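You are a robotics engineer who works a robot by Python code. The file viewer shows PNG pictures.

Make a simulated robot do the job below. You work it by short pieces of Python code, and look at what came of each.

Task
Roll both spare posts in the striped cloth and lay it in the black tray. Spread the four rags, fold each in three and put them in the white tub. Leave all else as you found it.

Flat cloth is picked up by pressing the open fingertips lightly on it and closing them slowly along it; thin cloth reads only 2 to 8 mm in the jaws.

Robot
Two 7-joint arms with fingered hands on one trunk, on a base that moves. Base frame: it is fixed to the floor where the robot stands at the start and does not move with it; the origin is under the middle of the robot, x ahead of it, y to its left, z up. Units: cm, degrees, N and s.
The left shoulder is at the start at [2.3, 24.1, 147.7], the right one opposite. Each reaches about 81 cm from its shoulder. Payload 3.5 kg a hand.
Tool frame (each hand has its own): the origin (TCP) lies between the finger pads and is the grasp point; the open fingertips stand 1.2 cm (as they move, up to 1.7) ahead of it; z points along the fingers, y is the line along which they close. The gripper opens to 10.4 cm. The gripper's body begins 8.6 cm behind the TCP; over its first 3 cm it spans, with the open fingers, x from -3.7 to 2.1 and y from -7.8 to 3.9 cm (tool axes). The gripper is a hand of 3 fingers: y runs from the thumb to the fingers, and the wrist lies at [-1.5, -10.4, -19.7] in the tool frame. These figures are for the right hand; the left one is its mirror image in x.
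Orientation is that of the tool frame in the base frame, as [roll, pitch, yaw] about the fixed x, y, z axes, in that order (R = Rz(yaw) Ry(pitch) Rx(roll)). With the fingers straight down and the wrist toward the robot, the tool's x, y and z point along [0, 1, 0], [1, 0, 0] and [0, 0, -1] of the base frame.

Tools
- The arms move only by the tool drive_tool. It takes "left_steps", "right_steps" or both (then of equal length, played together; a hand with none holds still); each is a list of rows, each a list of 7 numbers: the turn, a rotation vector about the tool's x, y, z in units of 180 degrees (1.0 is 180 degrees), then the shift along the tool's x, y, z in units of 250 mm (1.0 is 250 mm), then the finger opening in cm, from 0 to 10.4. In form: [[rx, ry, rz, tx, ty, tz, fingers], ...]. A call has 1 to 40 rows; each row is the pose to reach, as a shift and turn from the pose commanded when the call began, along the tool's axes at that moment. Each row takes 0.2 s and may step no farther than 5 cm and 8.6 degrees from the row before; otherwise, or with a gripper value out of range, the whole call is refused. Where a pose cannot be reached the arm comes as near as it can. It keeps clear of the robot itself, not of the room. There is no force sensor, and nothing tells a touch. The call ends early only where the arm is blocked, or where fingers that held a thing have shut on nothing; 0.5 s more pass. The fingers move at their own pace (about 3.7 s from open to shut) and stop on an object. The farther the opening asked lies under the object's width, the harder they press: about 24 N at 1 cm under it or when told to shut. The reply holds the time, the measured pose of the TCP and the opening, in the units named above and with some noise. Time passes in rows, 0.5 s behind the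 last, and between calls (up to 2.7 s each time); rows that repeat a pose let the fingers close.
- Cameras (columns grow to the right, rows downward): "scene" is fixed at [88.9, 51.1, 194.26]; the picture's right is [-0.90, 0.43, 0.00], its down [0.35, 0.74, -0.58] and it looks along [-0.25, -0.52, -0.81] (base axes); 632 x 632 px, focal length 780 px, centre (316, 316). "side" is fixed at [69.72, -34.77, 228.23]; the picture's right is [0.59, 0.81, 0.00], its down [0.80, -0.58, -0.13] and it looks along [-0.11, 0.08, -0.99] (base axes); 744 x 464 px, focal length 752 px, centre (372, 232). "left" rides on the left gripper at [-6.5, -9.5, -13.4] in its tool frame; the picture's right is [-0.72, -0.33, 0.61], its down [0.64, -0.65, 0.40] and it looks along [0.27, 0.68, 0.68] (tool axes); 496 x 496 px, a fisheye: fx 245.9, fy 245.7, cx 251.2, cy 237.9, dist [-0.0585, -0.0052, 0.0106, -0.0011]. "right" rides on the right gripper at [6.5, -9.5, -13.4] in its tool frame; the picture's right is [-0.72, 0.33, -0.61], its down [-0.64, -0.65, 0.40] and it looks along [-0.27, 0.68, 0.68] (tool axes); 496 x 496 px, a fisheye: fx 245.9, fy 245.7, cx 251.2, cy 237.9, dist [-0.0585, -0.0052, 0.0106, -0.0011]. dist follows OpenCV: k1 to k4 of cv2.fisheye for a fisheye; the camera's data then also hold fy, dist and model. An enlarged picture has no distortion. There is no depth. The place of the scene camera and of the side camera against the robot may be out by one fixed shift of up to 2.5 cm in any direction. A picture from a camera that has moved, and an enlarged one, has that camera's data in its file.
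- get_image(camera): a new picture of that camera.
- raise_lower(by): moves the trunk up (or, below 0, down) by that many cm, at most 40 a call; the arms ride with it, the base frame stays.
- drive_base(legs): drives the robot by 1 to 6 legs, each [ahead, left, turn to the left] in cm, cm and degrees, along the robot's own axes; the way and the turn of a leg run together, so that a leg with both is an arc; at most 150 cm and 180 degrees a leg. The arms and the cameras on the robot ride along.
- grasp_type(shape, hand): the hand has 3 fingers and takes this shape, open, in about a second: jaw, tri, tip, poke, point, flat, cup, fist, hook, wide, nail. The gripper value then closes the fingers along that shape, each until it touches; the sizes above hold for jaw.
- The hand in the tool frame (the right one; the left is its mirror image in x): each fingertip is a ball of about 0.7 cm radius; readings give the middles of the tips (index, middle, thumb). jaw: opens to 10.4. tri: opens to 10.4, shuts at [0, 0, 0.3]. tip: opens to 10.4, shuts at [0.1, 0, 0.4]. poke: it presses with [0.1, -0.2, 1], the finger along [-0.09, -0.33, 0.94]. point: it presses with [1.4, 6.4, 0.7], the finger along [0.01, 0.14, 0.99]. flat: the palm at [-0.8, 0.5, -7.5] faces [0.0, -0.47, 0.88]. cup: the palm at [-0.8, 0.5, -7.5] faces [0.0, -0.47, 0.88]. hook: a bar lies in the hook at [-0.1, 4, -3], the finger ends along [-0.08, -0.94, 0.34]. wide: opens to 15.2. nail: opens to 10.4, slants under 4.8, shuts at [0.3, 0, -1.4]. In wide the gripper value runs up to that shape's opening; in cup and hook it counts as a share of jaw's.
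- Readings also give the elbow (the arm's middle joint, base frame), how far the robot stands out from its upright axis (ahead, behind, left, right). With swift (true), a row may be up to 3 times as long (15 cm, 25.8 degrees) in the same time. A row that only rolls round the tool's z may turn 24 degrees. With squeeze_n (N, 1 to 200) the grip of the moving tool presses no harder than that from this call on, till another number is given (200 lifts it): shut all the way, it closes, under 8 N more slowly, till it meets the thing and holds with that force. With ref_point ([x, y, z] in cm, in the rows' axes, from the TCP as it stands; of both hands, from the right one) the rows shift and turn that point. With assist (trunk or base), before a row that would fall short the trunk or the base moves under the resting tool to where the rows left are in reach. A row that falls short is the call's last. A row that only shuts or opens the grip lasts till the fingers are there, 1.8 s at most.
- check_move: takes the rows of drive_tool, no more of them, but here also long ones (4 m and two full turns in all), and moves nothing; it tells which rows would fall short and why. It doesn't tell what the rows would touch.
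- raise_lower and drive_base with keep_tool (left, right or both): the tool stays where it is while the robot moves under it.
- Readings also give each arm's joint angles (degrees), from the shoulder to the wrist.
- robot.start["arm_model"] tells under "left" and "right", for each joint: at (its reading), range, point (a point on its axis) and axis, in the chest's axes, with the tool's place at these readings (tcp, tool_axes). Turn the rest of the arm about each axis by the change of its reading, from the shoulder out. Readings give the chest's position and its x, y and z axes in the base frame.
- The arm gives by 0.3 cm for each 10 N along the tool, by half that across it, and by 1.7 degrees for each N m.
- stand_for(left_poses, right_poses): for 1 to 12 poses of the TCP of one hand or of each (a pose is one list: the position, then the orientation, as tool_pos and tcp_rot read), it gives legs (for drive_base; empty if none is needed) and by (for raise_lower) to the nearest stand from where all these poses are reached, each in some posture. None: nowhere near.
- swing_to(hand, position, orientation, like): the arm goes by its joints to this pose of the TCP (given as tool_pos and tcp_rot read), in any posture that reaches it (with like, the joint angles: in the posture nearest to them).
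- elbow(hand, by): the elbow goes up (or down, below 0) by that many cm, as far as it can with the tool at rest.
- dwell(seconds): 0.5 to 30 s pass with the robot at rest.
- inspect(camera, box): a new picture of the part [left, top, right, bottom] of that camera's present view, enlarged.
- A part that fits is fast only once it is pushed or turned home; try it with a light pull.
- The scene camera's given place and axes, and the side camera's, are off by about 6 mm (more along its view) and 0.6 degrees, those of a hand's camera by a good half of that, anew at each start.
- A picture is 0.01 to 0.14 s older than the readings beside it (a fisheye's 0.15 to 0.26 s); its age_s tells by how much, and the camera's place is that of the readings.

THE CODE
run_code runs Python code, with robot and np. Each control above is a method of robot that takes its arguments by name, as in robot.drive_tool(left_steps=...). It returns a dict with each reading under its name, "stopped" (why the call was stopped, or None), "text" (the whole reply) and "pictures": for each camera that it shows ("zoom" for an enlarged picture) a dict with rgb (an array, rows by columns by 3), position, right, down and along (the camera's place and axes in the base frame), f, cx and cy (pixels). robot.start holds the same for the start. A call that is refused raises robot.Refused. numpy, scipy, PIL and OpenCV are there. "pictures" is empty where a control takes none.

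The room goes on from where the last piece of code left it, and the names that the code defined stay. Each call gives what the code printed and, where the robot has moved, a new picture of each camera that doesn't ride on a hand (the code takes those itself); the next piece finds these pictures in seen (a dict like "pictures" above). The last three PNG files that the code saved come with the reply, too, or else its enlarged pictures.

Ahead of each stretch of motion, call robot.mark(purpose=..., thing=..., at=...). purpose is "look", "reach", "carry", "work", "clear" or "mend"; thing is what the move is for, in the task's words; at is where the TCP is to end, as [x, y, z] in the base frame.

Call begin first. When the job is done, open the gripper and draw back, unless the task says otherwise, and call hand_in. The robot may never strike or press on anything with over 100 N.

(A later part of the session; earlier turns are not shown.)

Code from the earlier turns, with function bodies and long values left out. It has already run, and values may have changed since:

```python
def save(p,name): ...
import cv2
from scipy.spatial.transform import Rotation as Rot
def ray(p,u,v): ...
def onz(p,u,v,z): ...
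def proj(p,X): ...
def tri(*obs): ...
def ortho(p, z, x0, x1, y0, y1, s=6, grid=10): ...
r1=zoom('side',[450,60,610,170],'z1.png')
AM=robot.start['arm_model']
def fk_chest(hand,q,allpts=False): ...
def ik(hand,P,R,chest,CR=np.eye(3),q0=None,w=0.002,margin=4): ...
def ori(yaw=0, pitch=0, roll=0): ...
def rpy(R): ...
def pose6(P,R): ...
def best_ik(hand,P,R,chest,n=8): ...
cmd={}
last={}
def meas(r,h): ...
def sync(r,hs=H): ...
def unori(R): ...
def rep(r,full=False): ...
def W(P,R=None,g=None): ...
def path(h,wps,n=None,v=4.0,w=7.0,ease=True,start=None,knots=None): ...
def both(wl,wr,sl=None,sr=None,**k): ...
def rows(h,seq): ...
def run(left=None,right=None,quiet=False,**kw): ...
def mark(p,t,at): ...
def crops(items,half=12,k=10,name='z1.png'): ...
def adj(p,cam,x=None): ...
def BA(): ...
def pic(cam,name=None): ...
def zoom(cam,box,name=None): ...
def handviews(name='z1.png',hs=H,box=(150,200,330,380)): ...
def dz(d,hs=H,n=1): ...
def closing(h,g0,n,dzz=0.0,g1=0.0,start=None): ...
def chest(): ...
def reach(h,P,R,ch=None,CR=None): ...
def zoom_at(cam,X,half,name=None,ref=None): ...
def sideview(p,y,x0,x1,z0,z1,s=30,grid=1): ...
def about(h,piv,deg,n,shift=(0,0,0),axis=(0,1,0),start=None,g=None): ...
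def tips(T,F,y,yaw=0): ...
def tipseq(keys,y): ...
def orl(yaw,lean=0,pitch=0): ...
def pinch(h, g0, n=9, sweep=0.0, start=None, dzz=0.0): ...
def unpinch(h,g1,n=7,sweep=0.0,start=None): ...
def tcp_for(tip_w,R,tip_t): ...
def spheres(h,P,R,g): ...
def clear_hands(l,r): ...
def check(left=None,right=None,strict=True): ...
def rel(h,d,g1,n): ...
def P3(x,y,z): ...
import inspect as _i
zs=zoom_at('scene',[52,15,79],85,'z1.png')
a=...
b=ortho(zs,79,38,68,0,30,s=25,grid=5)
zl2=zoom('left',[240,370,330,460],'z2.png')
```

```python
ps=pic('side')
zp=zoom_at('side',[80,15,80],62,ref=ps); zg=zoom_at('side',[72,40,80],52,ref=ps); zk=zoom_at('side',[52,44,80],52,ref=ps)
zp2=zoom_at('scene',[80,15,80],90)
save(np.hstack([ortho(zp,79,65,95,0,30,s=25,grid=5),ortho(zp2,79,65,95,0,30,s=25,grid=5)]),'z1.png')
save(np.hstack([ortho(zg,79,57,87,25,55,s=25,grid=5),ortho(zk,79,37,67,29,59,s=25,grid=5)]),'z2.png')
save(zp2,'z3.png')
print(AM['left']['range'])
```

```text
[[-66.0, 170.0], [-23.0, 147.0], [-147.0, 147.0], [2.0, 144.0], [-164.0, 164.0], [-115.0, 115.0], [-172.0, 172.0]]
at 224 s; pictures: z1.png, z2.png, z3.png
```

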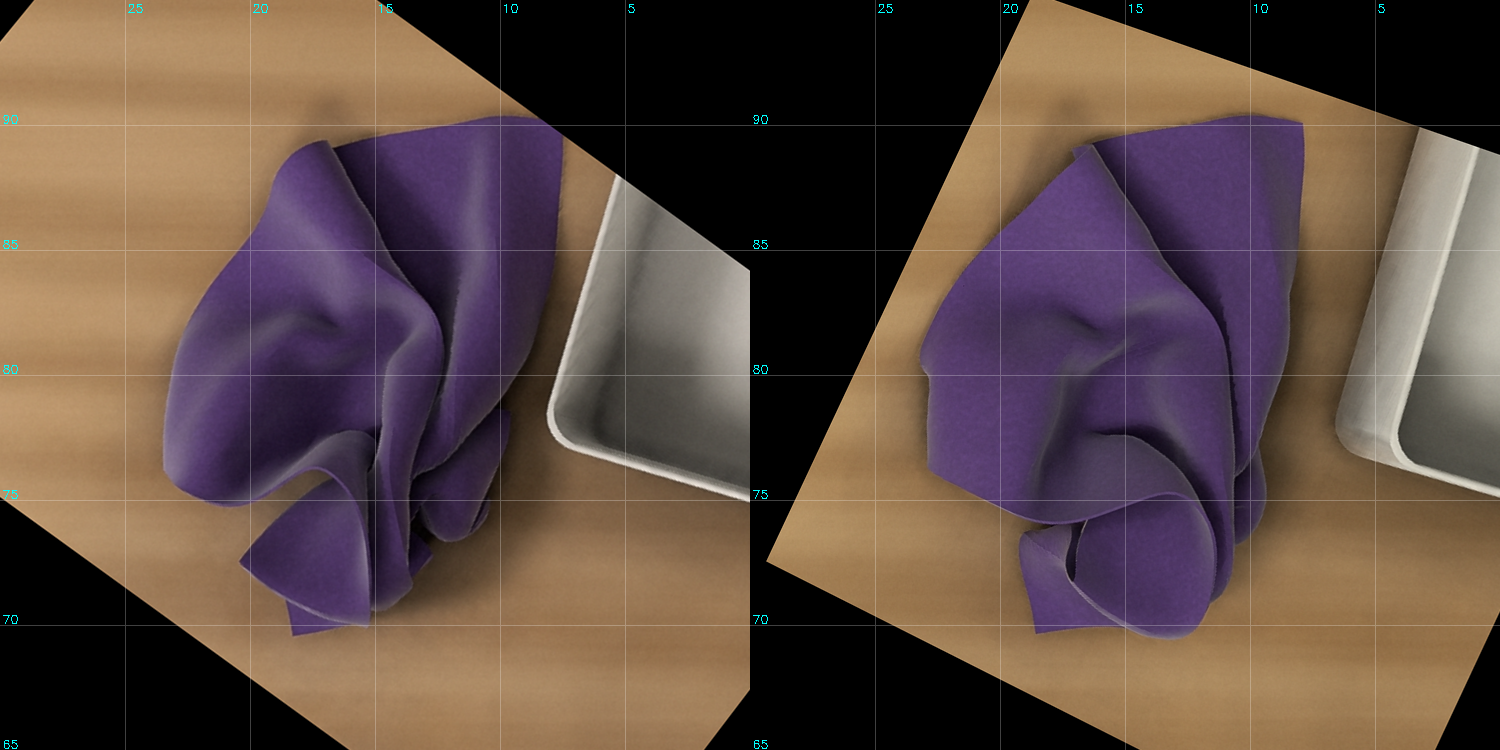

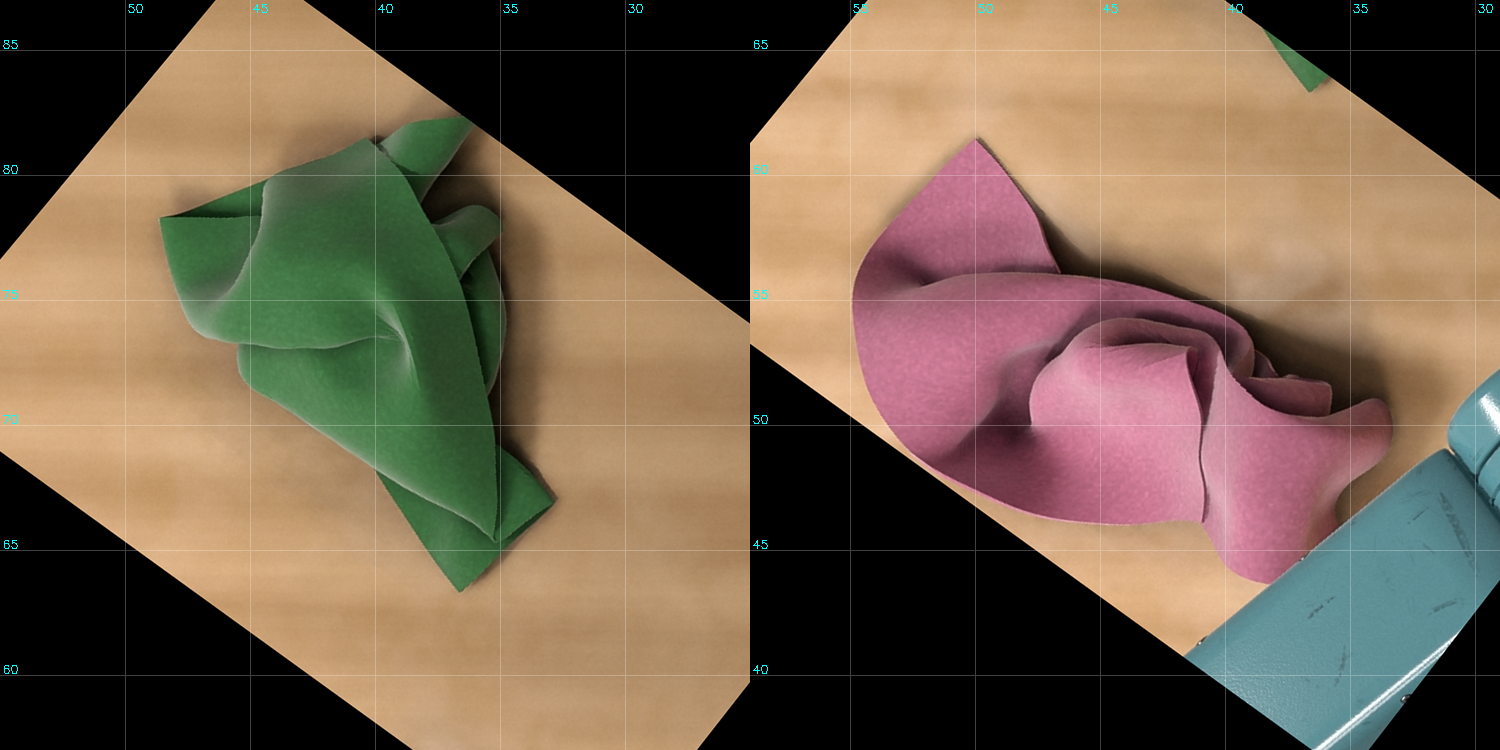

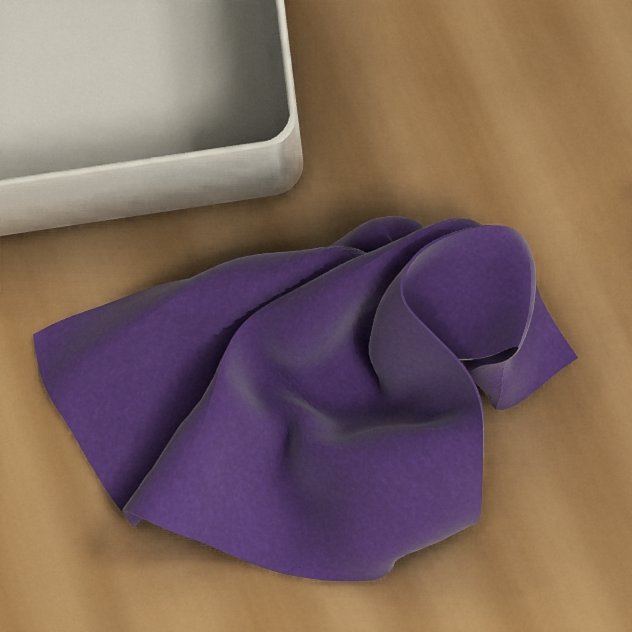

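```python
r1a=adj(r1,'side')
def bk(x,y,p,z=79): return proj(p,np.array([x,y,z]))[0]
print('tip',tri((zs,78,346),(zl2,123,92)), tri((zs,78,346),(zl2,123,92),(r1a,*bk(62.3,12.6,r1a))))
print('curl low',tri((zs,67,358),(zl2,140,76)))
print('ridge end',tri((zs,127,443),(zl2,168,207)))
print('Y3',tri((zs,223,257),(zl2,365,62)))
print('Y1',tri((zs,544,390),(r1a,*bk(44.9,21.55,r1a))))
# edge points: project the hand-camera edge onto vertical plane candidates
for (u,v) in [(123,92),(131,115),(135,135),(128,185),(124,225),(132,270),(150,310),(175,345),(198,375)]:
    best=None
    o,d=None,None
    E=np.array([(78,346),(92,357),(103,378),(109,410),(118,435),(130,458),(143,484),(160,503),(180,514),(210,521),(250,541)],float)
    EE=np.vstack([np.linspace(a,b,15) for a,b in zip(E,E[1:])])
    res=[tri((zs,*e),(zl2,u,v)) for e in EE]
    k=int(np.argmin([np.max(r[1]) for r in res])); print((u,v),res[k])
```

```text
tip (array([62.26, 12.77, 81.57]), [0.0, 0.0]) (array([62.33, 12.48, 81.14]), [0.24, 0.41, 0.53])
curl low (array([62.56, 12.49, 80.05]), [0.04, 0.04])
ridge end (array([61.75, 16.45, 79.01]), [0.01, 0.01])
Y3 (array([54.06, 10.81, 78.52]), [0.03, 0.03])
Y1 (array([44.88, 21.68, 78.61]), [0.05, 0.05])
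(123, 92) (array([62.26, 12.77, 81.57]), [0.0, 0.0])
(131, 115) (array([61.92, 13.41, 81.45]), [0.01, 0.01])
(135, 135) (array([61.87, 14.02, 81.2 ]), [0.01, 0.01])
(128, 185) (array([62.23, 15.55, 81.  ]), [0.01, 0.01])
(124, 225) (array([62.37, 16.68, 80.93]), [0.01, 0.01])
(132, 270) (array([62.27, 17.93, 80.45]), [0.01, 0.01])
(150, 310) (array([61.96, 19.06, 79.66]), [0.01, 0.01])
(175, 345) (array([61.31, 19.85, 79.06]), [0.01, 0.01])
(198, 375) (array([60.54, 20.4 , 78.79]), [0.02, 0.02])
at 224 s; pictures: none, as the robot has not moved
```

```python
ch,CR=chest()
def rc(base,dz,items):
    c=np.array([base[0]+2.8,base[1],127.7+dz])
    for nm,h,P,R in items:
        r=reach(h,P,R,c,CR); print('  ',nm,h,None if r is None else (r[0],r[1].astype(int).tolist()))
items=[('g','left',(48.8,21.5,79),ori(20)),('g','right',(62.3,14,80.1),ori(22)),
('hang','left',(39,12,106),orl(-70,-10)),('hang','right',(39,-8,106),orl(0,-20)),
('lay','left',(65,12,79.2),orl(-80,12)),('lay','right',(65,-8,79.6),orl(0,0))]
for b,dz in (((10,3),0),((10,3),-6),((12,3),0)):
    print(b,dz); rc(b,dz,items)
items=[('far','left',(92.5,-4.5,79.6),ori(-17,15)),('far','right',(86,-25.5,79.6),ori(-17,15))]
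for b,dz in (((19,-8),0),((19,-8),-6),((19,-8),-10),((22,-8),-6)):
    print(b,dz); rc(b,dz,items)
print(last['text'])
```

```text
(10, 3) 0
   g left (34, [9, 28, -45, 110, -12, -79, 71])
   g right (4, [40, -19, -42, 44, -5, -49, 28])
   hang left (5, [62, 49, -59, 139, 81, -74, 15])
   hang right None
   lay left (44, [63, 21, -92, 53, -70, 30, 106])
   lay right (14, [24, -9, -10, 73, -14, -57, 15])
(10, 3) -6
   g left (23, [12, 30, -43, 121, -8, -90, 68])
   g right (4, [38, -19, -37, 59, -6, -62, 22])
   hang left (6, [68, 45, -50, 138, 90, -82, 20])
   hang right None
   lay left (46, [52, 23, -60, 67, 76, -50, -59])
   lay right (12, [24, -11, -9, 84, -14, -69, 11])
(12, 3) 0
   g left (31, [6, 30, -46, 113, -13, -80, 73])
   g right (8, [38, -15, -49, 52, -4, -53, 32])
   hang left None
   hang right None
   lay left (44, [45, 21, -58, 62, 75, -45, -66])
   lay right (14, [20, -9, -11, 79, -14, -59, 15])
(19, -8) 0
   far left None
   far right (16, [47, -7, -12, 28, -43, -32, 61])
(19, -8) -6
   far left None
   far right (21, [42, -2, -21, 52, -25, -48, 49])
(19, -8) -10
   far left None
   far right (24, [43, 1, -23, 61, -20, -56, 46])
(22, -8) -6
   far left None
   far right (14, [33, -9, -6, 65, -32, -49, 36])
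time: 223.8
left_tool_pos: [57.03, 2.97, 88.96]
left_tcp_rot: [180.0, 0.2, 29.7]
left_finger_gap: 3.28
left_shape: jaw
left_fingertips: [[-0.57, 2.49, 0.44], [1.15, 2.39, 0.43], [-0.02, -2.57, 0.3]]
left_joint angles: [46.8, 43.1, -62.1, 101.4, 64.1, -52.4, -12.6]
left_elbow: [33.6, 32.7, 110.9]
right_tool_pos: [53.99, -38.06, 94.98]
right_tcp_rot: [180.0, 0.1, 115.0]
right_finger_gap: 4.03
right_shape: jaw
right_fingertips: [[0.58, 2.66, 0.38], [-1.07, 2.66, 0.41], [-0.03, -2.79, 0.27]]
right_joint angles: [20.9, 64.8, -31.2, 123.0, 50.3, -57.7, 21.0]
right_elbow: [22.9, -60.8, 114.7]
right joints allow a turn about the tool's z of: [70.0, -200.0]
trunk travel left (down, up): [-37.1, 38.3]
robot x, y, heading: [11.81, -10.07, -0.0]
stands out: [50.0, 24.0, 50.0, 58.0]
chest position: [14.6, -10.08, 127.72]
chest axes: [[0.997, -0.0014, -0.0775], [0.0015, 1.0, 0.0001], [0.0775, -0.0002, 0.997]]
at 224 s; pictures: none, as the robot has not moved
```

```python
items=[('g','left',(48.8,21.5,79),ori(20)),('g','right',(62.3,14,80.1),ori(25)),
('hang','left',(39,16,105),orl(-70,0)),('hang','right',(39,-4,105),orl(0,0)),('hang','right',(39,-4,105),orl(30,-10)),
('lay','left',(65,16,79.2),orl(-80,12)),('lay','right',(65,-4,79.6),orl(0,0))]
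for b,dz in (((7,8),0),((7,8),5),((9,8),5),((9,8),8),((5,8),0)):
    print(b,dz); rc(b,dz,items)
```

```text
(7, 8) 0
   g left (35, [12, 16, -43, 101, -17, -80, 66])
   g right (6, [39, -17, -29, 46, -2, -47, 10])
   hang left (5, [58, 46, -58, 139, 68, -75, 13])
   hang right None
   hang right None
   lay left (33, [62, 11, -83, 35, -68, 38, 95])
   lay right (15, [30, -8, -10, 64, -11, -54, 15])
(7, 8) 5
   g left (39, [14, 16, -48, 91, -17, -72, 73])
   g right (4, [52, -19, -55, 15, 19, -26, 21])
   hang left (7, [52, 48, -63, 137, 60, -69, 10])
   hang right None
   hang right None
   lay left None
   lay right (15, [33, -8, -10, 49, -13, -43, 19])
(9, 8) 5
   g left (41, [11, 18, -49, 94, -19, -73, 74])
   g right (8, [40, -15, -39, 36, 1, -37, 18])
   hang left None
   hang right None
   hang right None
   lay left (18, [49, -4, -11, 20, 52, -50, -102])
   lay right (22, [30, -1, -23, 57, -8, -47, 27])
(9, 8) 8
   g left (39, [12, 16, -49, 87, -21, -68, 77])
   g right None
   hang left (6, [48, 49, -66, 138, 53, -65, 11])
   hang right None
   hang right None
   lay left None
   lay right (16, [31, -7, -13, 46, -14, -38, 23])
(5, 8) 0
   g left (36, [15, 15, -42, 98, -15, -79, 65])
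   g right (5, [46, -18, -28, 34, 1, -42, 9])
   hang left (9, [60, 46, -58, 135, 70, -73, 10])
   hang right None
   hang right (4, [39, 30, -33, 140, 50, -111, 38])
   lay left None
   lay right (22, [37, -1, -23, 56, -4, -52, 25])
at 224 s; pictures: none, as the robot has not moved
```

```python
def rc2(base,dz,items,bow=4.4,dx=2.8):
    c=np.array([base[0]+dx,base[1],127.7+dz]); C=Rot.from_euler('y',bow,degrees=True).as_matrix()
    out=[]
    for nm,h,P,R in items:
        r=reach(h,P,R,c,C); out.append('%s-%s:%s'%(nm,h[0],None if r is None else '%d(q4 %d,q6 %d)'%(r[0],r[1][3],r[1][5])))
    print(base,dz,' '.join(out))
items=[('g','left',(48.8,21.5,79),ori(20)),('g','right',(62.3,14,80.1),ori(25)),
('hang','left',(39,16,105),orl(-70,10)),('hang0','right',(39,-4,105),orl(0,0)),('hang15','right',(39,-4,105),orl(10,15)),
('lay','left',(65,16,79.2),orl(-80,20)),('lay','right',(65,-4,79.6),orl(0,5))]
for b,dz in (((2,9),-8),((0,9),-12),((2,9),-12),((-2,9),-15)):
    rc2(b,dz,items,bow=4.4-dz*0.4)
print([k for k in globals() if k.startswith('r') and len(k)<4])
```

```text
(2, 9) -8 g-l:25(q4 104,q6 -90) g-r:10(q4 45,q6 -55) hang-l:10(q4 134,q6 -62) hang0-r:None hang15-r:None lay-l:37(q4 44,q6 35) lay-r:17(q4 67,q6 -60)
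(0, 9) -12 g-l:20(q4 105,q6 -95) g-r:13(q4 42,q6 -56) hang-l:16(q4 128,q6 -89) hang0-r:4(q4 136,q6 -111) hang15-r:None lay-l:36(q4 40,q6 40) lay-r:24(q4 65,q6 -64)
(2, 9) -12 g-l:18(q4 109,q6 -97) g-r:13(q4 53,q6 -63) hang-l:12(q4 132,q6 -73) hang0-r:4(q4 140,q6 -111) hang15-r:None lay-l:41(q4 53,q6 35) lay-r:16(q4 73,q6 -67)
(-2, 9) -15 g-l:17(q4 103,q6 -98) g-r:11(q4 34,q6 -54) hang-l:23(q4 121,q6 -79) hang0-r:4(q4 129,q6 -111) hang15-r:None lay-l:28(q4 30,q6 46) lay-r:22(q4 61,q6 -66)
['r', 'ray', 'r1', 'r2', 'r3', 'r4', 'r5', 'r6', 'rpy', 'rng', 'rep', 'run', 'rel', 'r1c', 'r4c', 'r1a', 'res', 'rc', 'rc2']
at 224 s; pictures: none, as the robot has not moved
```

```python
def cur_base(): return np.array(last['robot x, y, heading'],float)
def emu(base,wl,wr,dz=0):
    b=cur_base(); off=np.array([b[0]-base[0],b[1]-base[1],-dz])
    a={}
    for h,w in (('left',wl),('right',wr)):
        if w: a[h+'_steps']=rows(h,[(np.array(P,float)+off,R,3.0) for P,R in w])
    t=robot.check_move(**a)['text'].split('\n'); print(base,dz,' | '.join(x for x in t if 'fingertips' not in x)[:900])
for bx,dz in ((7,0),(5,0),(3,-6)):
    wl=[((48.8,21.5,79),ori(20)),((48,17,106),ori(-60)),((39,16,105),orl(-70,0)),((52,16,92),orl(-75,10)),((65,16,79.2),orl(-80,18))]
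    wr=[((62.3,14,80.1),ori(25)),((50,-3,106),ori(55)),((39,-4,105),orl(70,0)),((52,-4,92),orl(30,5)),((65,-4,79.6),orl(0,0))]
    emu((bx,8),wl,wr,dz)
```

```text
(7, 8) 0 every row is in reach
(5, 8) 0 every row is in reach
(3, 8) -6 every row is in reach
at 224 s; pictures: scene, side
```

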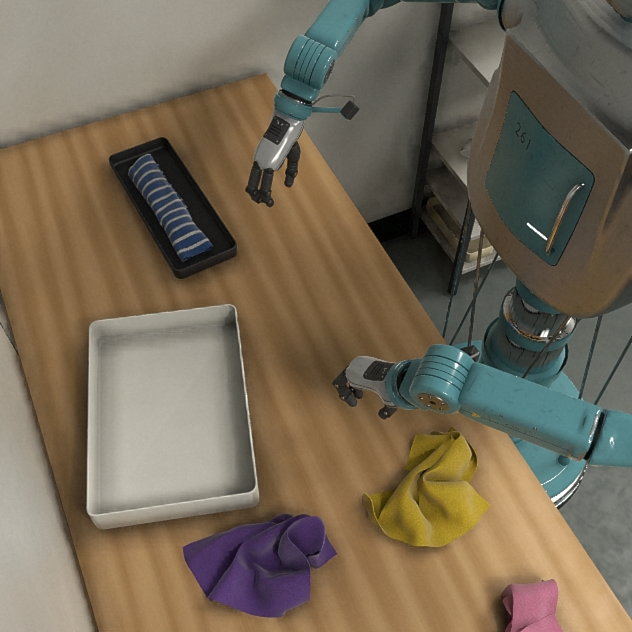

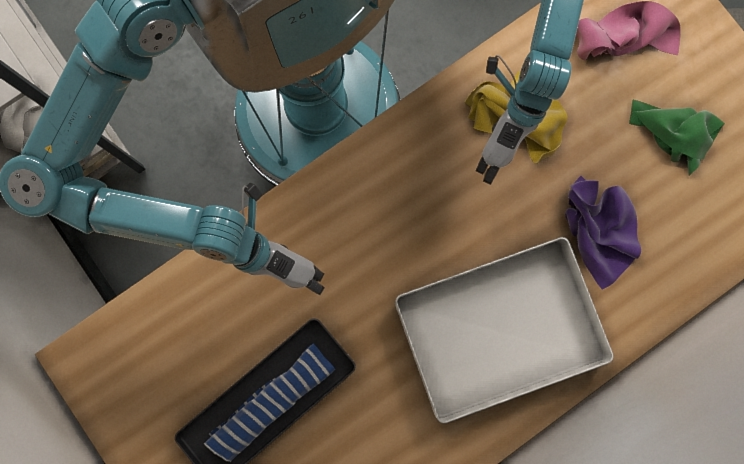

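```python
mark('reach','yellow rag',(48.8,21.5,79))
def drive(dx,dy,dt=0,**k):
    r=robot.drive_base(legs=[[dx,dy,dt]],**k); sync(r); rep(r); print(r['robot x, y, heading']); return r
r=drive(-4.8,18)
L,Rr=both([W((48.8,21.5,82.5),ori(20),3.8)],[W((60,9,89),ori(25),2.8),W((62.3,14,84.5),ori(25),2.8)])
print(len(L),min((clear_hands(a,b) for a,b in zip(L,Rr)),key=lambda t:t[0]))
check(L,Rr); run(L,Rr,squeeze_n=20)
handviews('z1.png',box=(120,190,360,430))
```

```text
t 225.8 stopped None
  left [52.45 21.09 88.96] ypr [-60.1  -0.   -0.2] gap 3.28 | err [0. 0. 0.] 0.0 q [ 47  43 -62 101  64 -52 -13] elb [28.9, 50.8, 110.9]
  right [ 49.58 -19.96  94.99] ypr [25.4  0.1 -0.1] gap 4.03 | err [0. 0. 0.] 0.0 q [ 21  65 -31 123  50 -58  21] elb [18.6, -42.8, 114.7]
[7.06, 8.08, -0.0]
12 (np.float64(3.0), array([45., 21., 95.]), array([50., 16., 99.]))
check: every row is in reach
t 229.0 stopped None
  left [48.74 21.54 82.48] ypr [20.   0.2  0. ] gap 3.7 | err [-0.06  0.04 -0.02] 0.2 q [ 20  23 -52 108 -10 -88  73] elb [21.3, 41.5, 100.3]
  right [62.32 14.06 84.48] ypr [24.9 -0.   0. ] gap 2.88 | err [ 0.02  0.06 -0.02] 0.1 q [ 50  -3 -60  59  19 -55  32] elb [34.5, -12.0, 107.5]
at 229 s; pictures: scene, side, z1.png
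```

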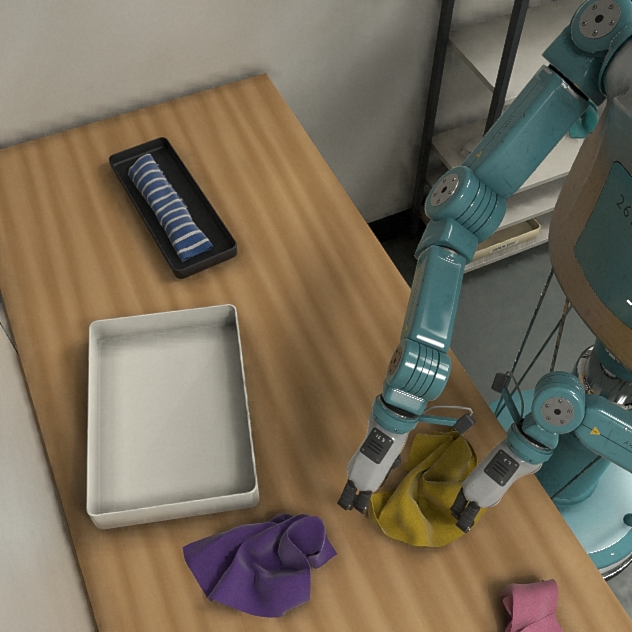

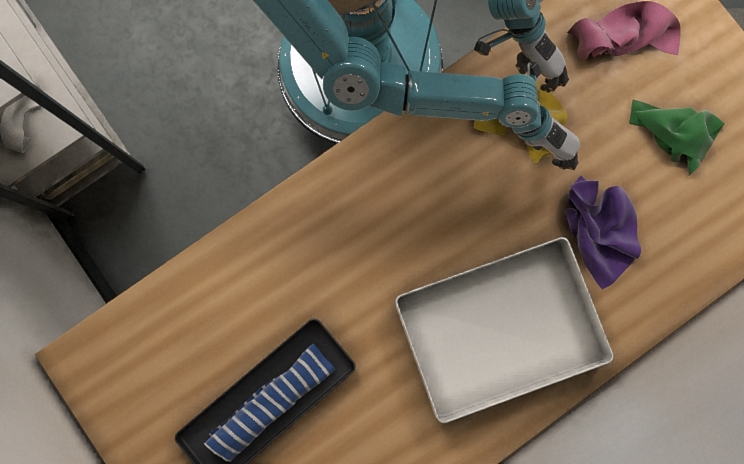

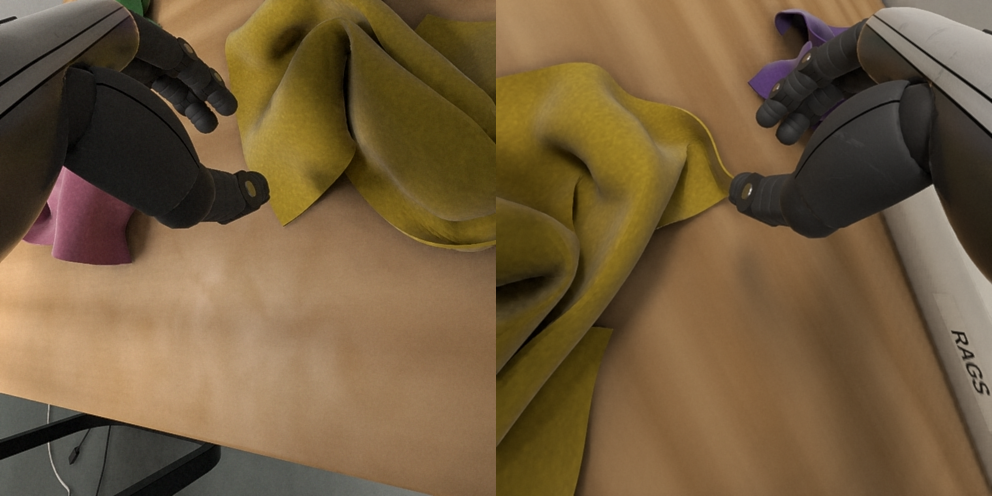

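```python
def tips(h,P,R,g):
    a=g/2+0.72; s=1 if h=='right' else -1
    return np.array([[0.6*s,a,0.4],[-1.1*s,a,0.4],[0,-a,0.3]])@R.T+np.array(P,float)
def look(cam,X,half=60):
    p=pic(cam); u,v=proj(p,np.array(X,float))[0]; hh,ww=p['rgb'].shape[:2]; a=ww/hh
    u=np.clip(u,half*a,ww-half*a); v=np.clip(v,half,hh-half)
    return zoom(cam,[u-half*a,v-half,u+half*a,v+half])
def dots(p,pts,col=(255,0,0),im=None):
    im=np.ascontiguousarray(p['rgb']).copy() if im is None else im
    for u,v in proj(p,np.array(pts,float)): cv2.circle(im,(int(round(u)),int(round(v))),5,col,2)
    return im
gl=(np.array([48.8,21.5,79.0]),ori(20),3.8); gr=(np.array([62.3,14.3,80.1]),ori(25),2.8)
a=look('left',gl[0],50); b=look('right',gr[0],50)
tl=tips('left',*gl); tl[:,2]=78.6
save(np.hstack([dots(a,tl),dots(b,tips('right',*gr))]),'z1.png')
print(clear_hands(gl,gr))
```

```text
(np.float64(2.4), array([45., 21., 91.]), array([50., 16., 94.]))
at 229 s; pictures: z1.png
```

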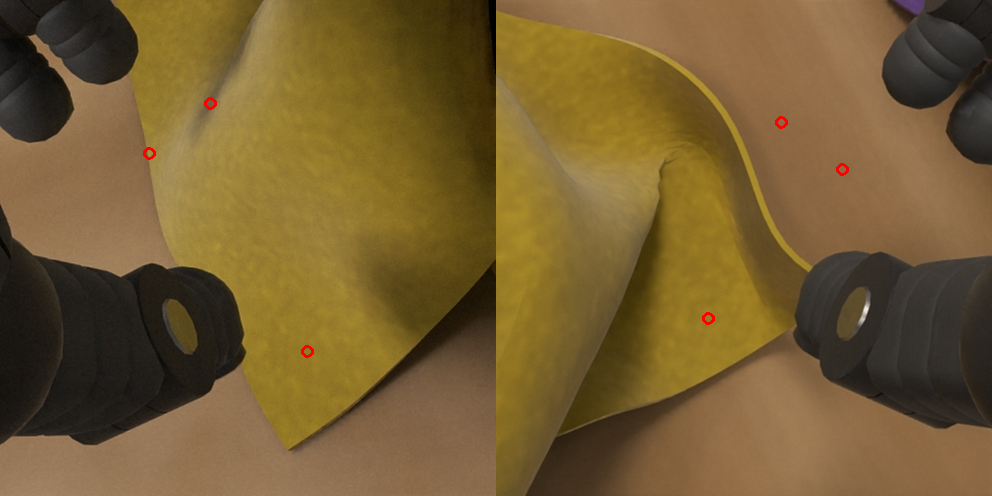

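```python
gl=(np.array([48.9,21.25,79.0]),ori(20),3.8)
L=path('left',[gl],n=4); Rr=path('right',[gr],n=4)
L+=pinch('left',3.8,10,0.0,start=gl); Rr+=pinch('right',2.8,10,0.0,start=gr)
run(L,Rr,squeeze_n=20)
handviews('z1.png')
```

```text
t 233.4 stopped None
  left [48.92 21.31 79.19] ypr [19.9  0.4 -0.1] gap 0.6 | err [0.02 0.06 0.19] 0.4 q [ 19  21 -53 102 -12 -82  75] elb [20.9, 40.9, 100.0]
  right [62.29 14.35 80.07] ypr [24.9 -0.   0. ] gap 0.43 | err [-0.01  0.05 -0.03] 0.1 q [ 54  -5 -73  46  24 -44  38] elb [35.2, -10.6, 108.7]
at 234 s; pictures: scene, side, z1.png
```

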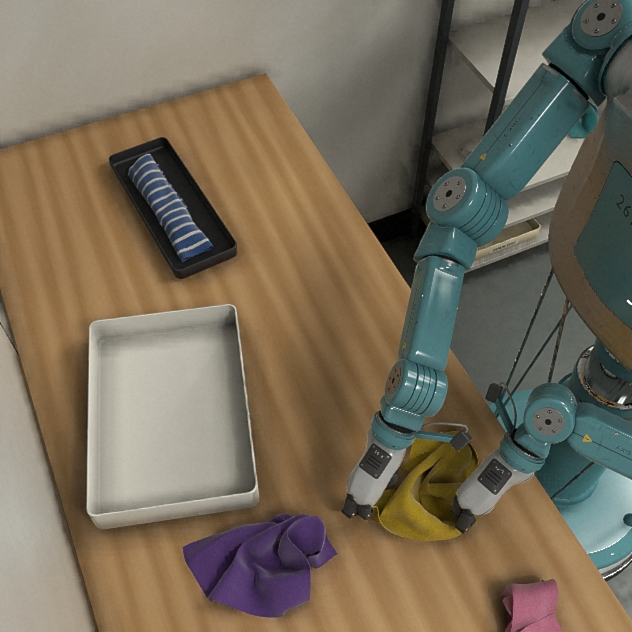

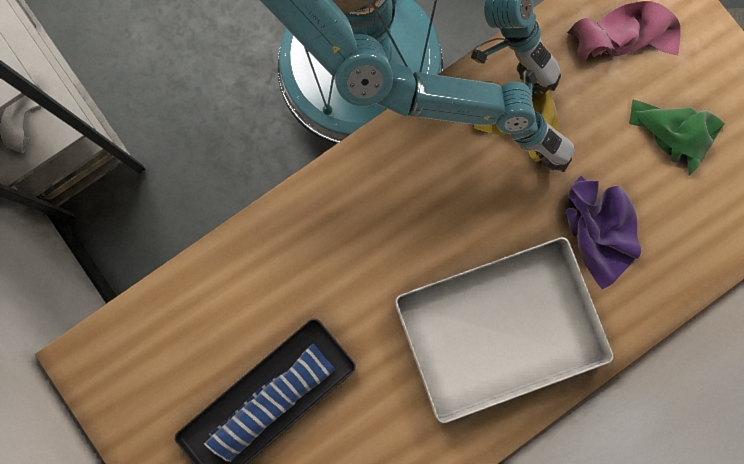

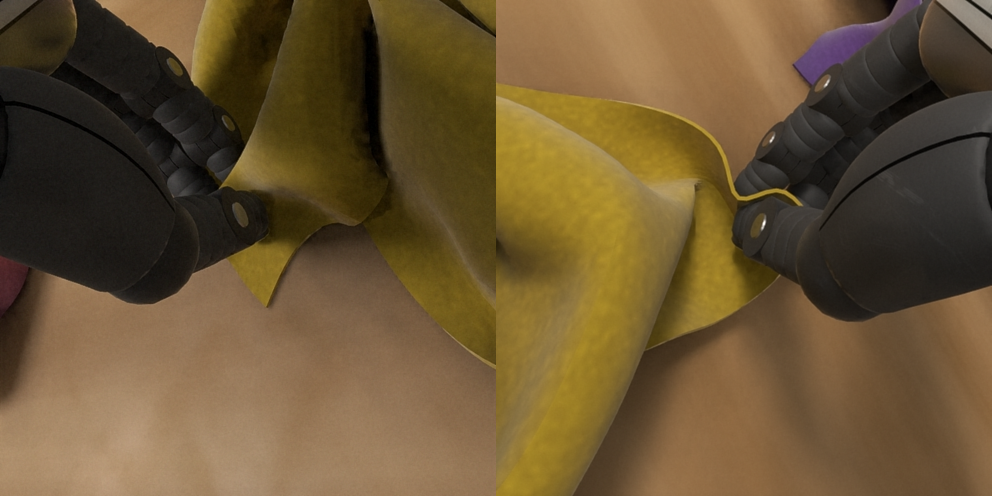

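```python
mark('work','yellow rag (spread)',(43,16,108))
def minclear(L,Rr): return min((clear_hands(a,b) for a,b in zip(L,Rr)),key=lambda t:t[0])
L,Rr=both([W((48.5,20.5,88),ori(-8),0),W((45.5,17.5,101),ori(-50)),W((43,16,108),ori(-70))],
          [W((60,8.5,88.5),ori(30),0),W((51,-0.2,101),ori(45)),W((43,-3,108),ori(60))],knots=[4,5.5,3.5])
print(len(L),minclear(L,Rr),[round(np.linalg.norm(a[0]-b[0]),1) for a,b in zip(L,Rr)])
check(L,Rr); run(L,Rr)
zs=zoom_at('scene',[43,6,95],130,'z1.png'); 
save(np.hstack([pic('left')['rgb'],pic('right')['rgb']]),'z2.png')
```

```text
15 (np.float64(2.9), array([45., 21., 93.]), array([50., 15., 95.])) [np.float64(15.4), np.float64(15.7), np.float64(15.9), np.float64(16.2), np.float64(16.6), np.float64(17.0), np.float64(17.4), np.float64(17.8), np.float64(18.2), np.float64(18.5), np.float64(18.6), np.float64(18.7), np.float64(18.8), np.float64(18.9), np.float64(19.0)]
check: every row is in reach
t 237.2 stopped None
  left [ 43.02  16.05 108.03] ypr [-70.    0.4   0. ] gap 0.34 | err [0.02 0.05 0.03] 0.4 q [ 56  39 -46 131  73 -84   6] elb [32.7, 49.4, 113.7]
  right [ 43.02  -2.91 108.  ] ypr [60.  -0.2  0.1] gap 0.34 | err [0.02 0.09 0.  ] 0.2 q [ 69  52 -61 136  73 -72  19] elb [31.3, -38.4, 120.0]
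at 239 s; pictures: scene, side, z1.png, z2.png
```

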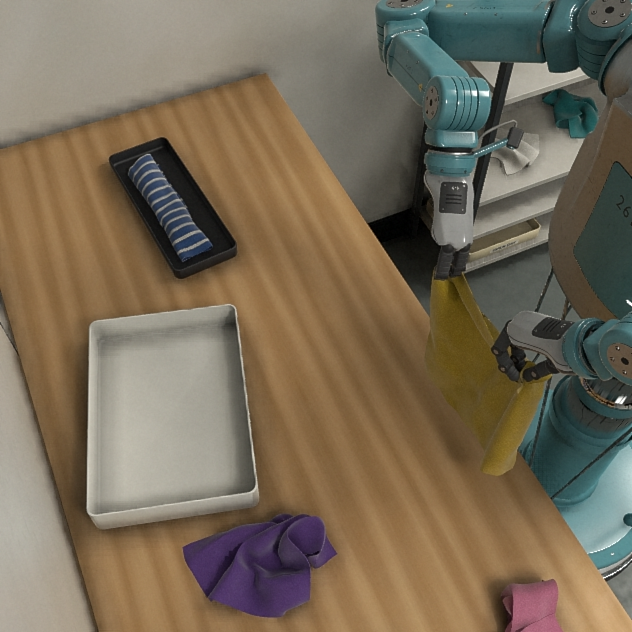

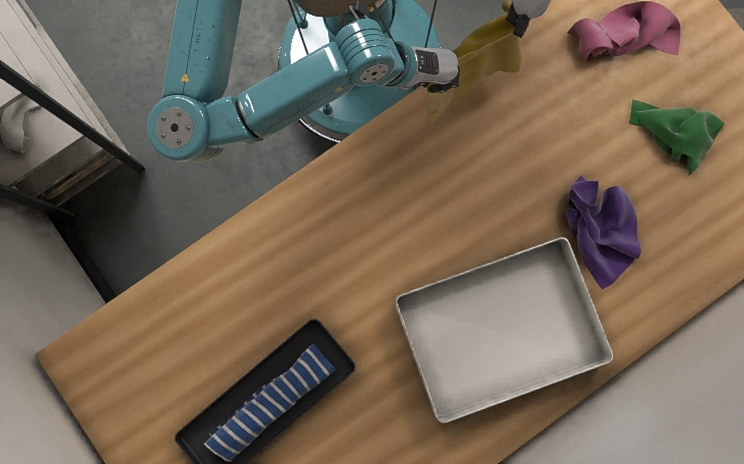

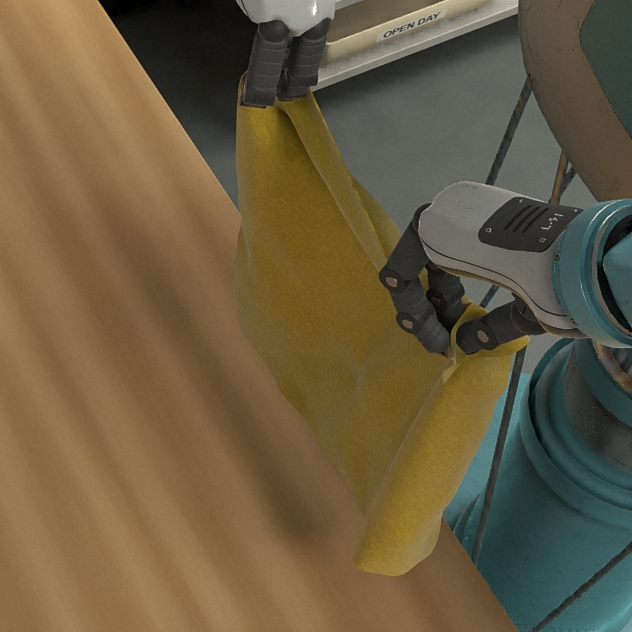

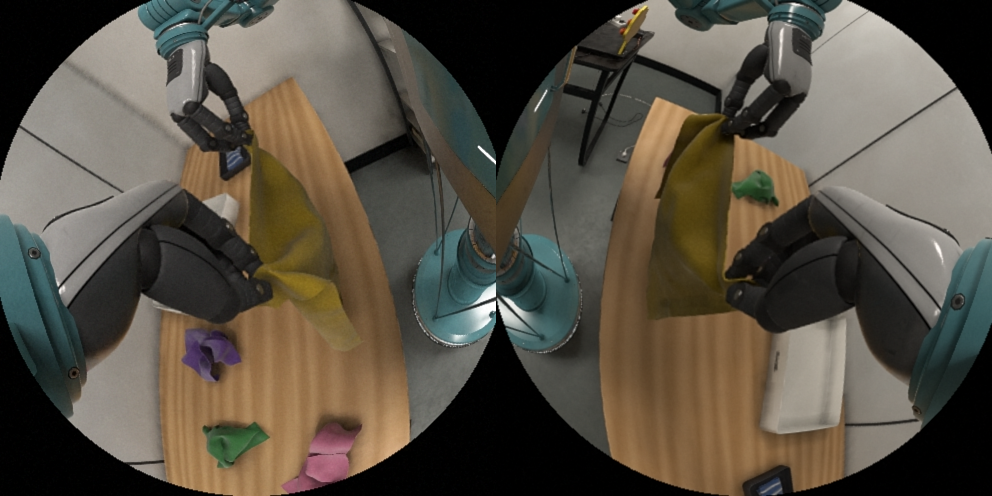

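```python
zl=zoom('left',[220,120,440,370]); zr=zoom('right',[90,100,320,340])
save(np.hstack([zl['rgb'],zr['rgb']]),'z1.png')
zd=zoom_at('side',[43,6,95],60,'z2.png')
```

```text
at 240 s; pictures: z1.png, z2.png
```

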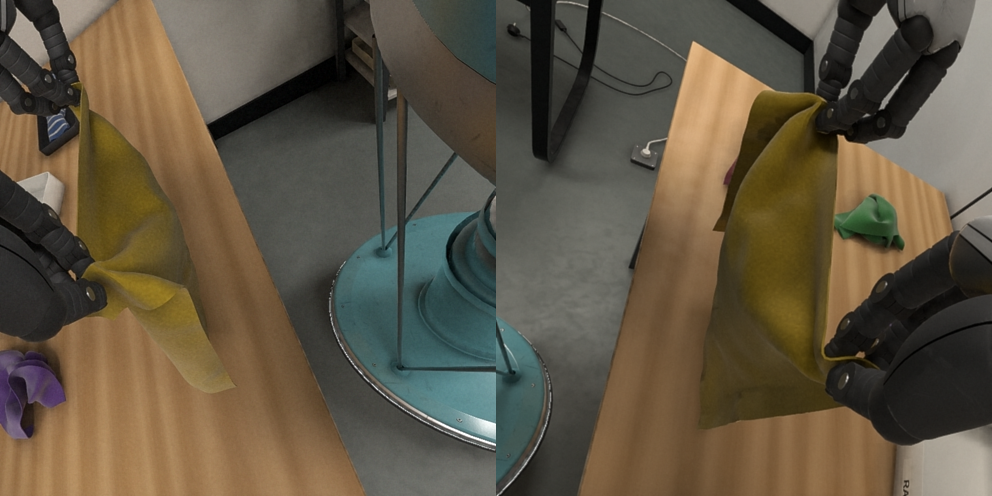

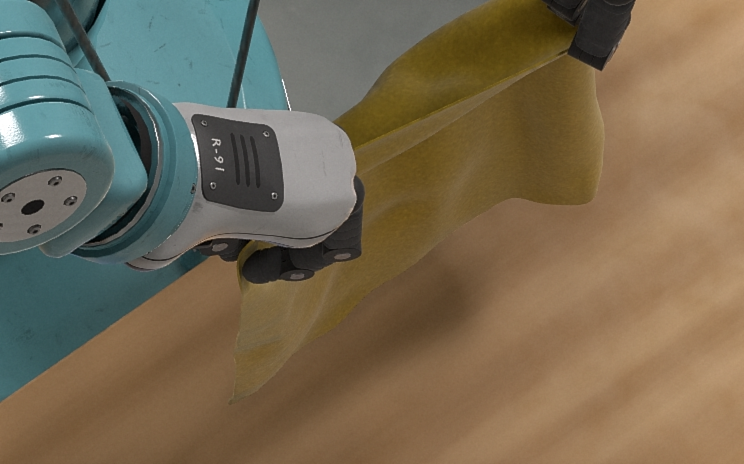

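```python
print('RB',tri((zd,230,404),(zr,202,429)))
print('LB',tri((zl,235,387),(zr,216,230)))
print('L bulge',tri((zd,592,203),(zl,212,392)), tri((zd,592,203),(zs,360,570)))
print('mid',tri((zd,512,198),(zs,366,512)))
```

```text
RB (array([43.61, -1.86, 83.44]), [0.11, 0.11])
LB (array([42.04, 20.03, 85.31]), [0.09, 0.09])
L bulge (array([45.63, 20.08, 81.85]), [0.16, 0.16]) (array([46.24, 18.62, 86.33]), [0.25, 0.25])
mid (array([43.73, 15.5 , 86.3 ]), [0.18, 0.18])
at 240 s; pictures: none, as the robot has not moved
```

```python
mark('work','yellow rag (spread)',(65,16,79.2))
L,Rr=both([W((40,16,103.5),ori(-72)),W((44,16,100),orl(-73,2)),W((55,16,90),orl(-78,8)),W((63.5,16,81.5),orl(-84,12)),W((65.3,16,79.15),orl(-85,12))],
          [W((40,-3,103.5),ori(65)),W((44,-3,100),ori(56)),W((55,-3,90),ori(25)),W((63.5,-3,81.5),ori(3)),W((65.3,-3,79.7),ori(0))],knots=[2.5,2.2,5.5,4.3,1.7])
print(len(L),minclear(L,Rr))
check(L,Rr); run(L,Rr)
def tops(X=(53,6,79),x0=33,x1=73,y0=-14,y1=26,z=78.6,name='z1.png',s=18):
    a=zoom_at('side',X,(x1-x0)*2.4); b=zoom_at('scene',X,(x1-x0)*3.4)
    save(np.hstack([ortho(a,z,x0,x1,y0,y1,s=s,grid=5),ortho(b,z,x0,x1,y0,y1,s=s,grid=5)]),name); return a,b
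a,b=tops(); handviews('z2.png',box=(100,150,360,410))
```

```text
17 (np.float64(10.2), array([ 41.,  13., 108.]), array([ 41.,   0., 108.]))
check: every row is in reach
t 244.0 stopped None
  left [65.32 15.93 79.41] ypr [-85.1   1.3  12. ] gap 0.34 | err [ 0.02 -0.07  0.26] 0.2 q [ 56   4 -51  26  84 -51 -93] elb [37.0, 32.0, 110.4]
  right [65.23 -2.91 79.75] ypr [-0.  -0.3 -0.1] gap 0.34 | err [-0.07  0.09  0.05] 0.3 q [ 49  15 -65  63  16 -54  55] elb [33.81, -21.1, 107.0]
at 244 s; pictures: scene, side, z1.png, z2.png
```

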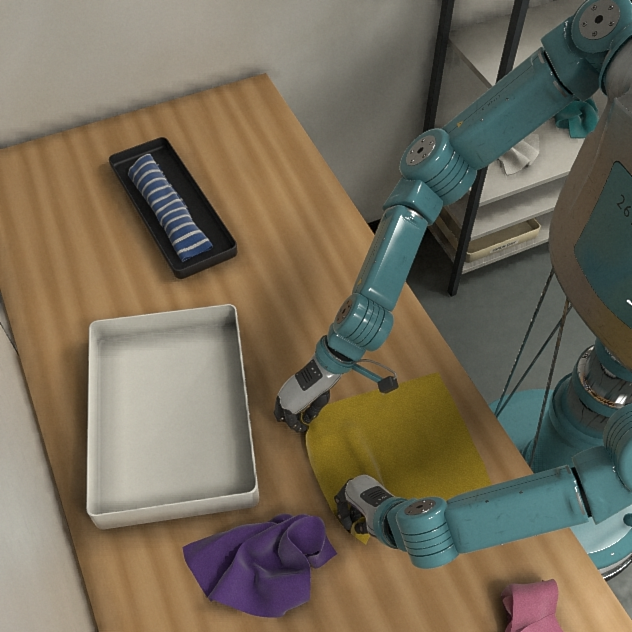

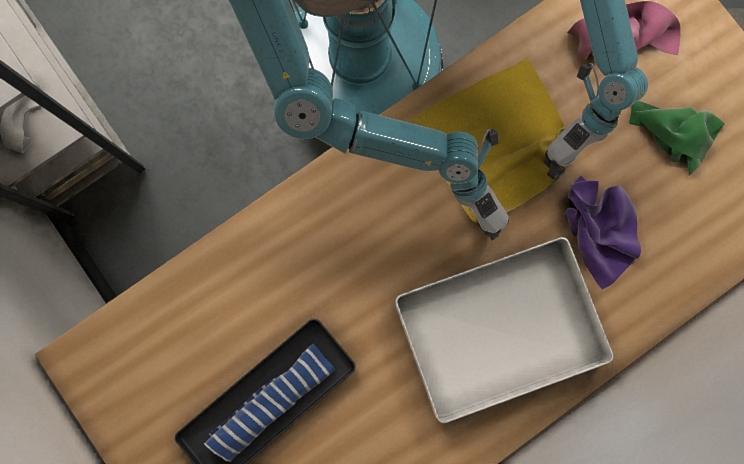

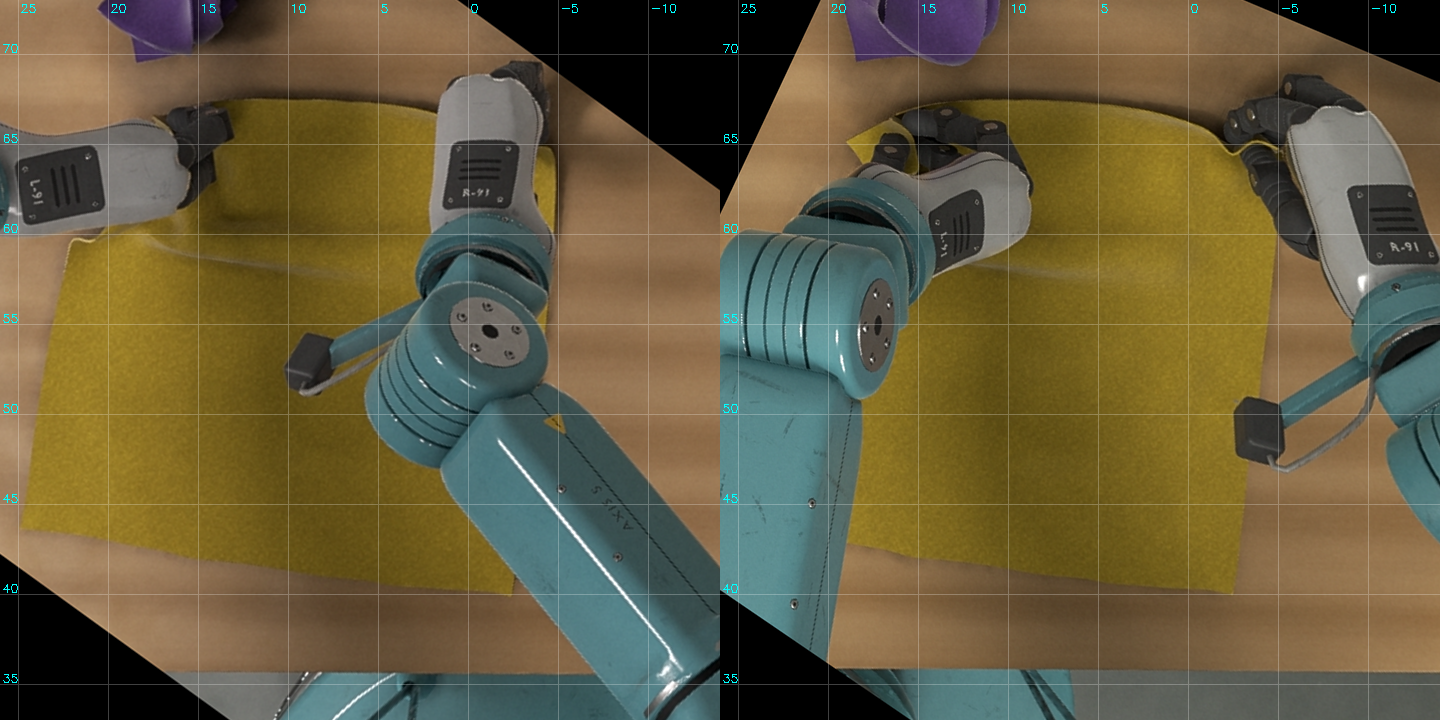

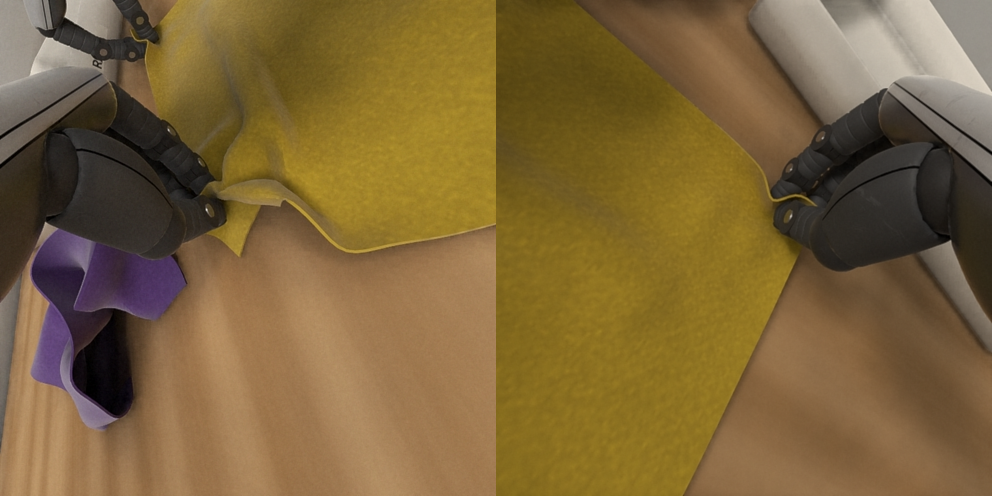

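```python
mark('clear','yellow rag',(61.6,20.5,83))
L=unpinch('left',3.8,6,0.9); 
P,R,_=cmd['right']; Rr=[(P+np.array([0.6,0,0.3])*(i+1)/6,R,3.8*(i+1)/6) for i in range(6)]
L2,R2=both([W(L[-1][0]+[-0.3,0.3,3.5],orl(-78,10),3.8),W((61.6,20.5,84),ori(-7.5),3.8)],[W(Rr[-1][0]+[0,0,3.8],None,3.8),W((58.4,-3.1,84),ori(-7.5),3.8)],sl=L[-1],sr=Rr[-1],knots=[2,9])
L+=L2; Rr+=R2
print(len(L),minclear(L,Rr)); check(L,Rr); run(L,Rr)
a,b=tops(X=(55,9,79),x0=35,x1=75,y0=-11,y1=29); 
save(np.hstack([pic('left')['rgb'],pic('right')['rgb']]),'z2.png')
```

```text
19 (np.float64(5.8), array([51., 15., 98.]), array([49.,  5., 98.]))
check: every row is in reach
t 248.2 stopped None
  left [61.54 20.56 84.01] ypr [-7.6 -0.  -0.2] gap 4.06 | err [-0.06  0.06  0.01] 0.2 q [ 36  19 -45  84  14 -64  36] elb [28.8, 40.0, 103.7]
  right [58.42 -3.02 84.05] ypr [-7.2  0.2  0.1] gap 3.68 | err [0.02 0.08 0.05] 0.4 q [ 43  23 -65  91  10 -75  70] elb [31.1, -25.6, 106.0]
at 248 s; pictures: scene, side, z1.png, z2.png
```

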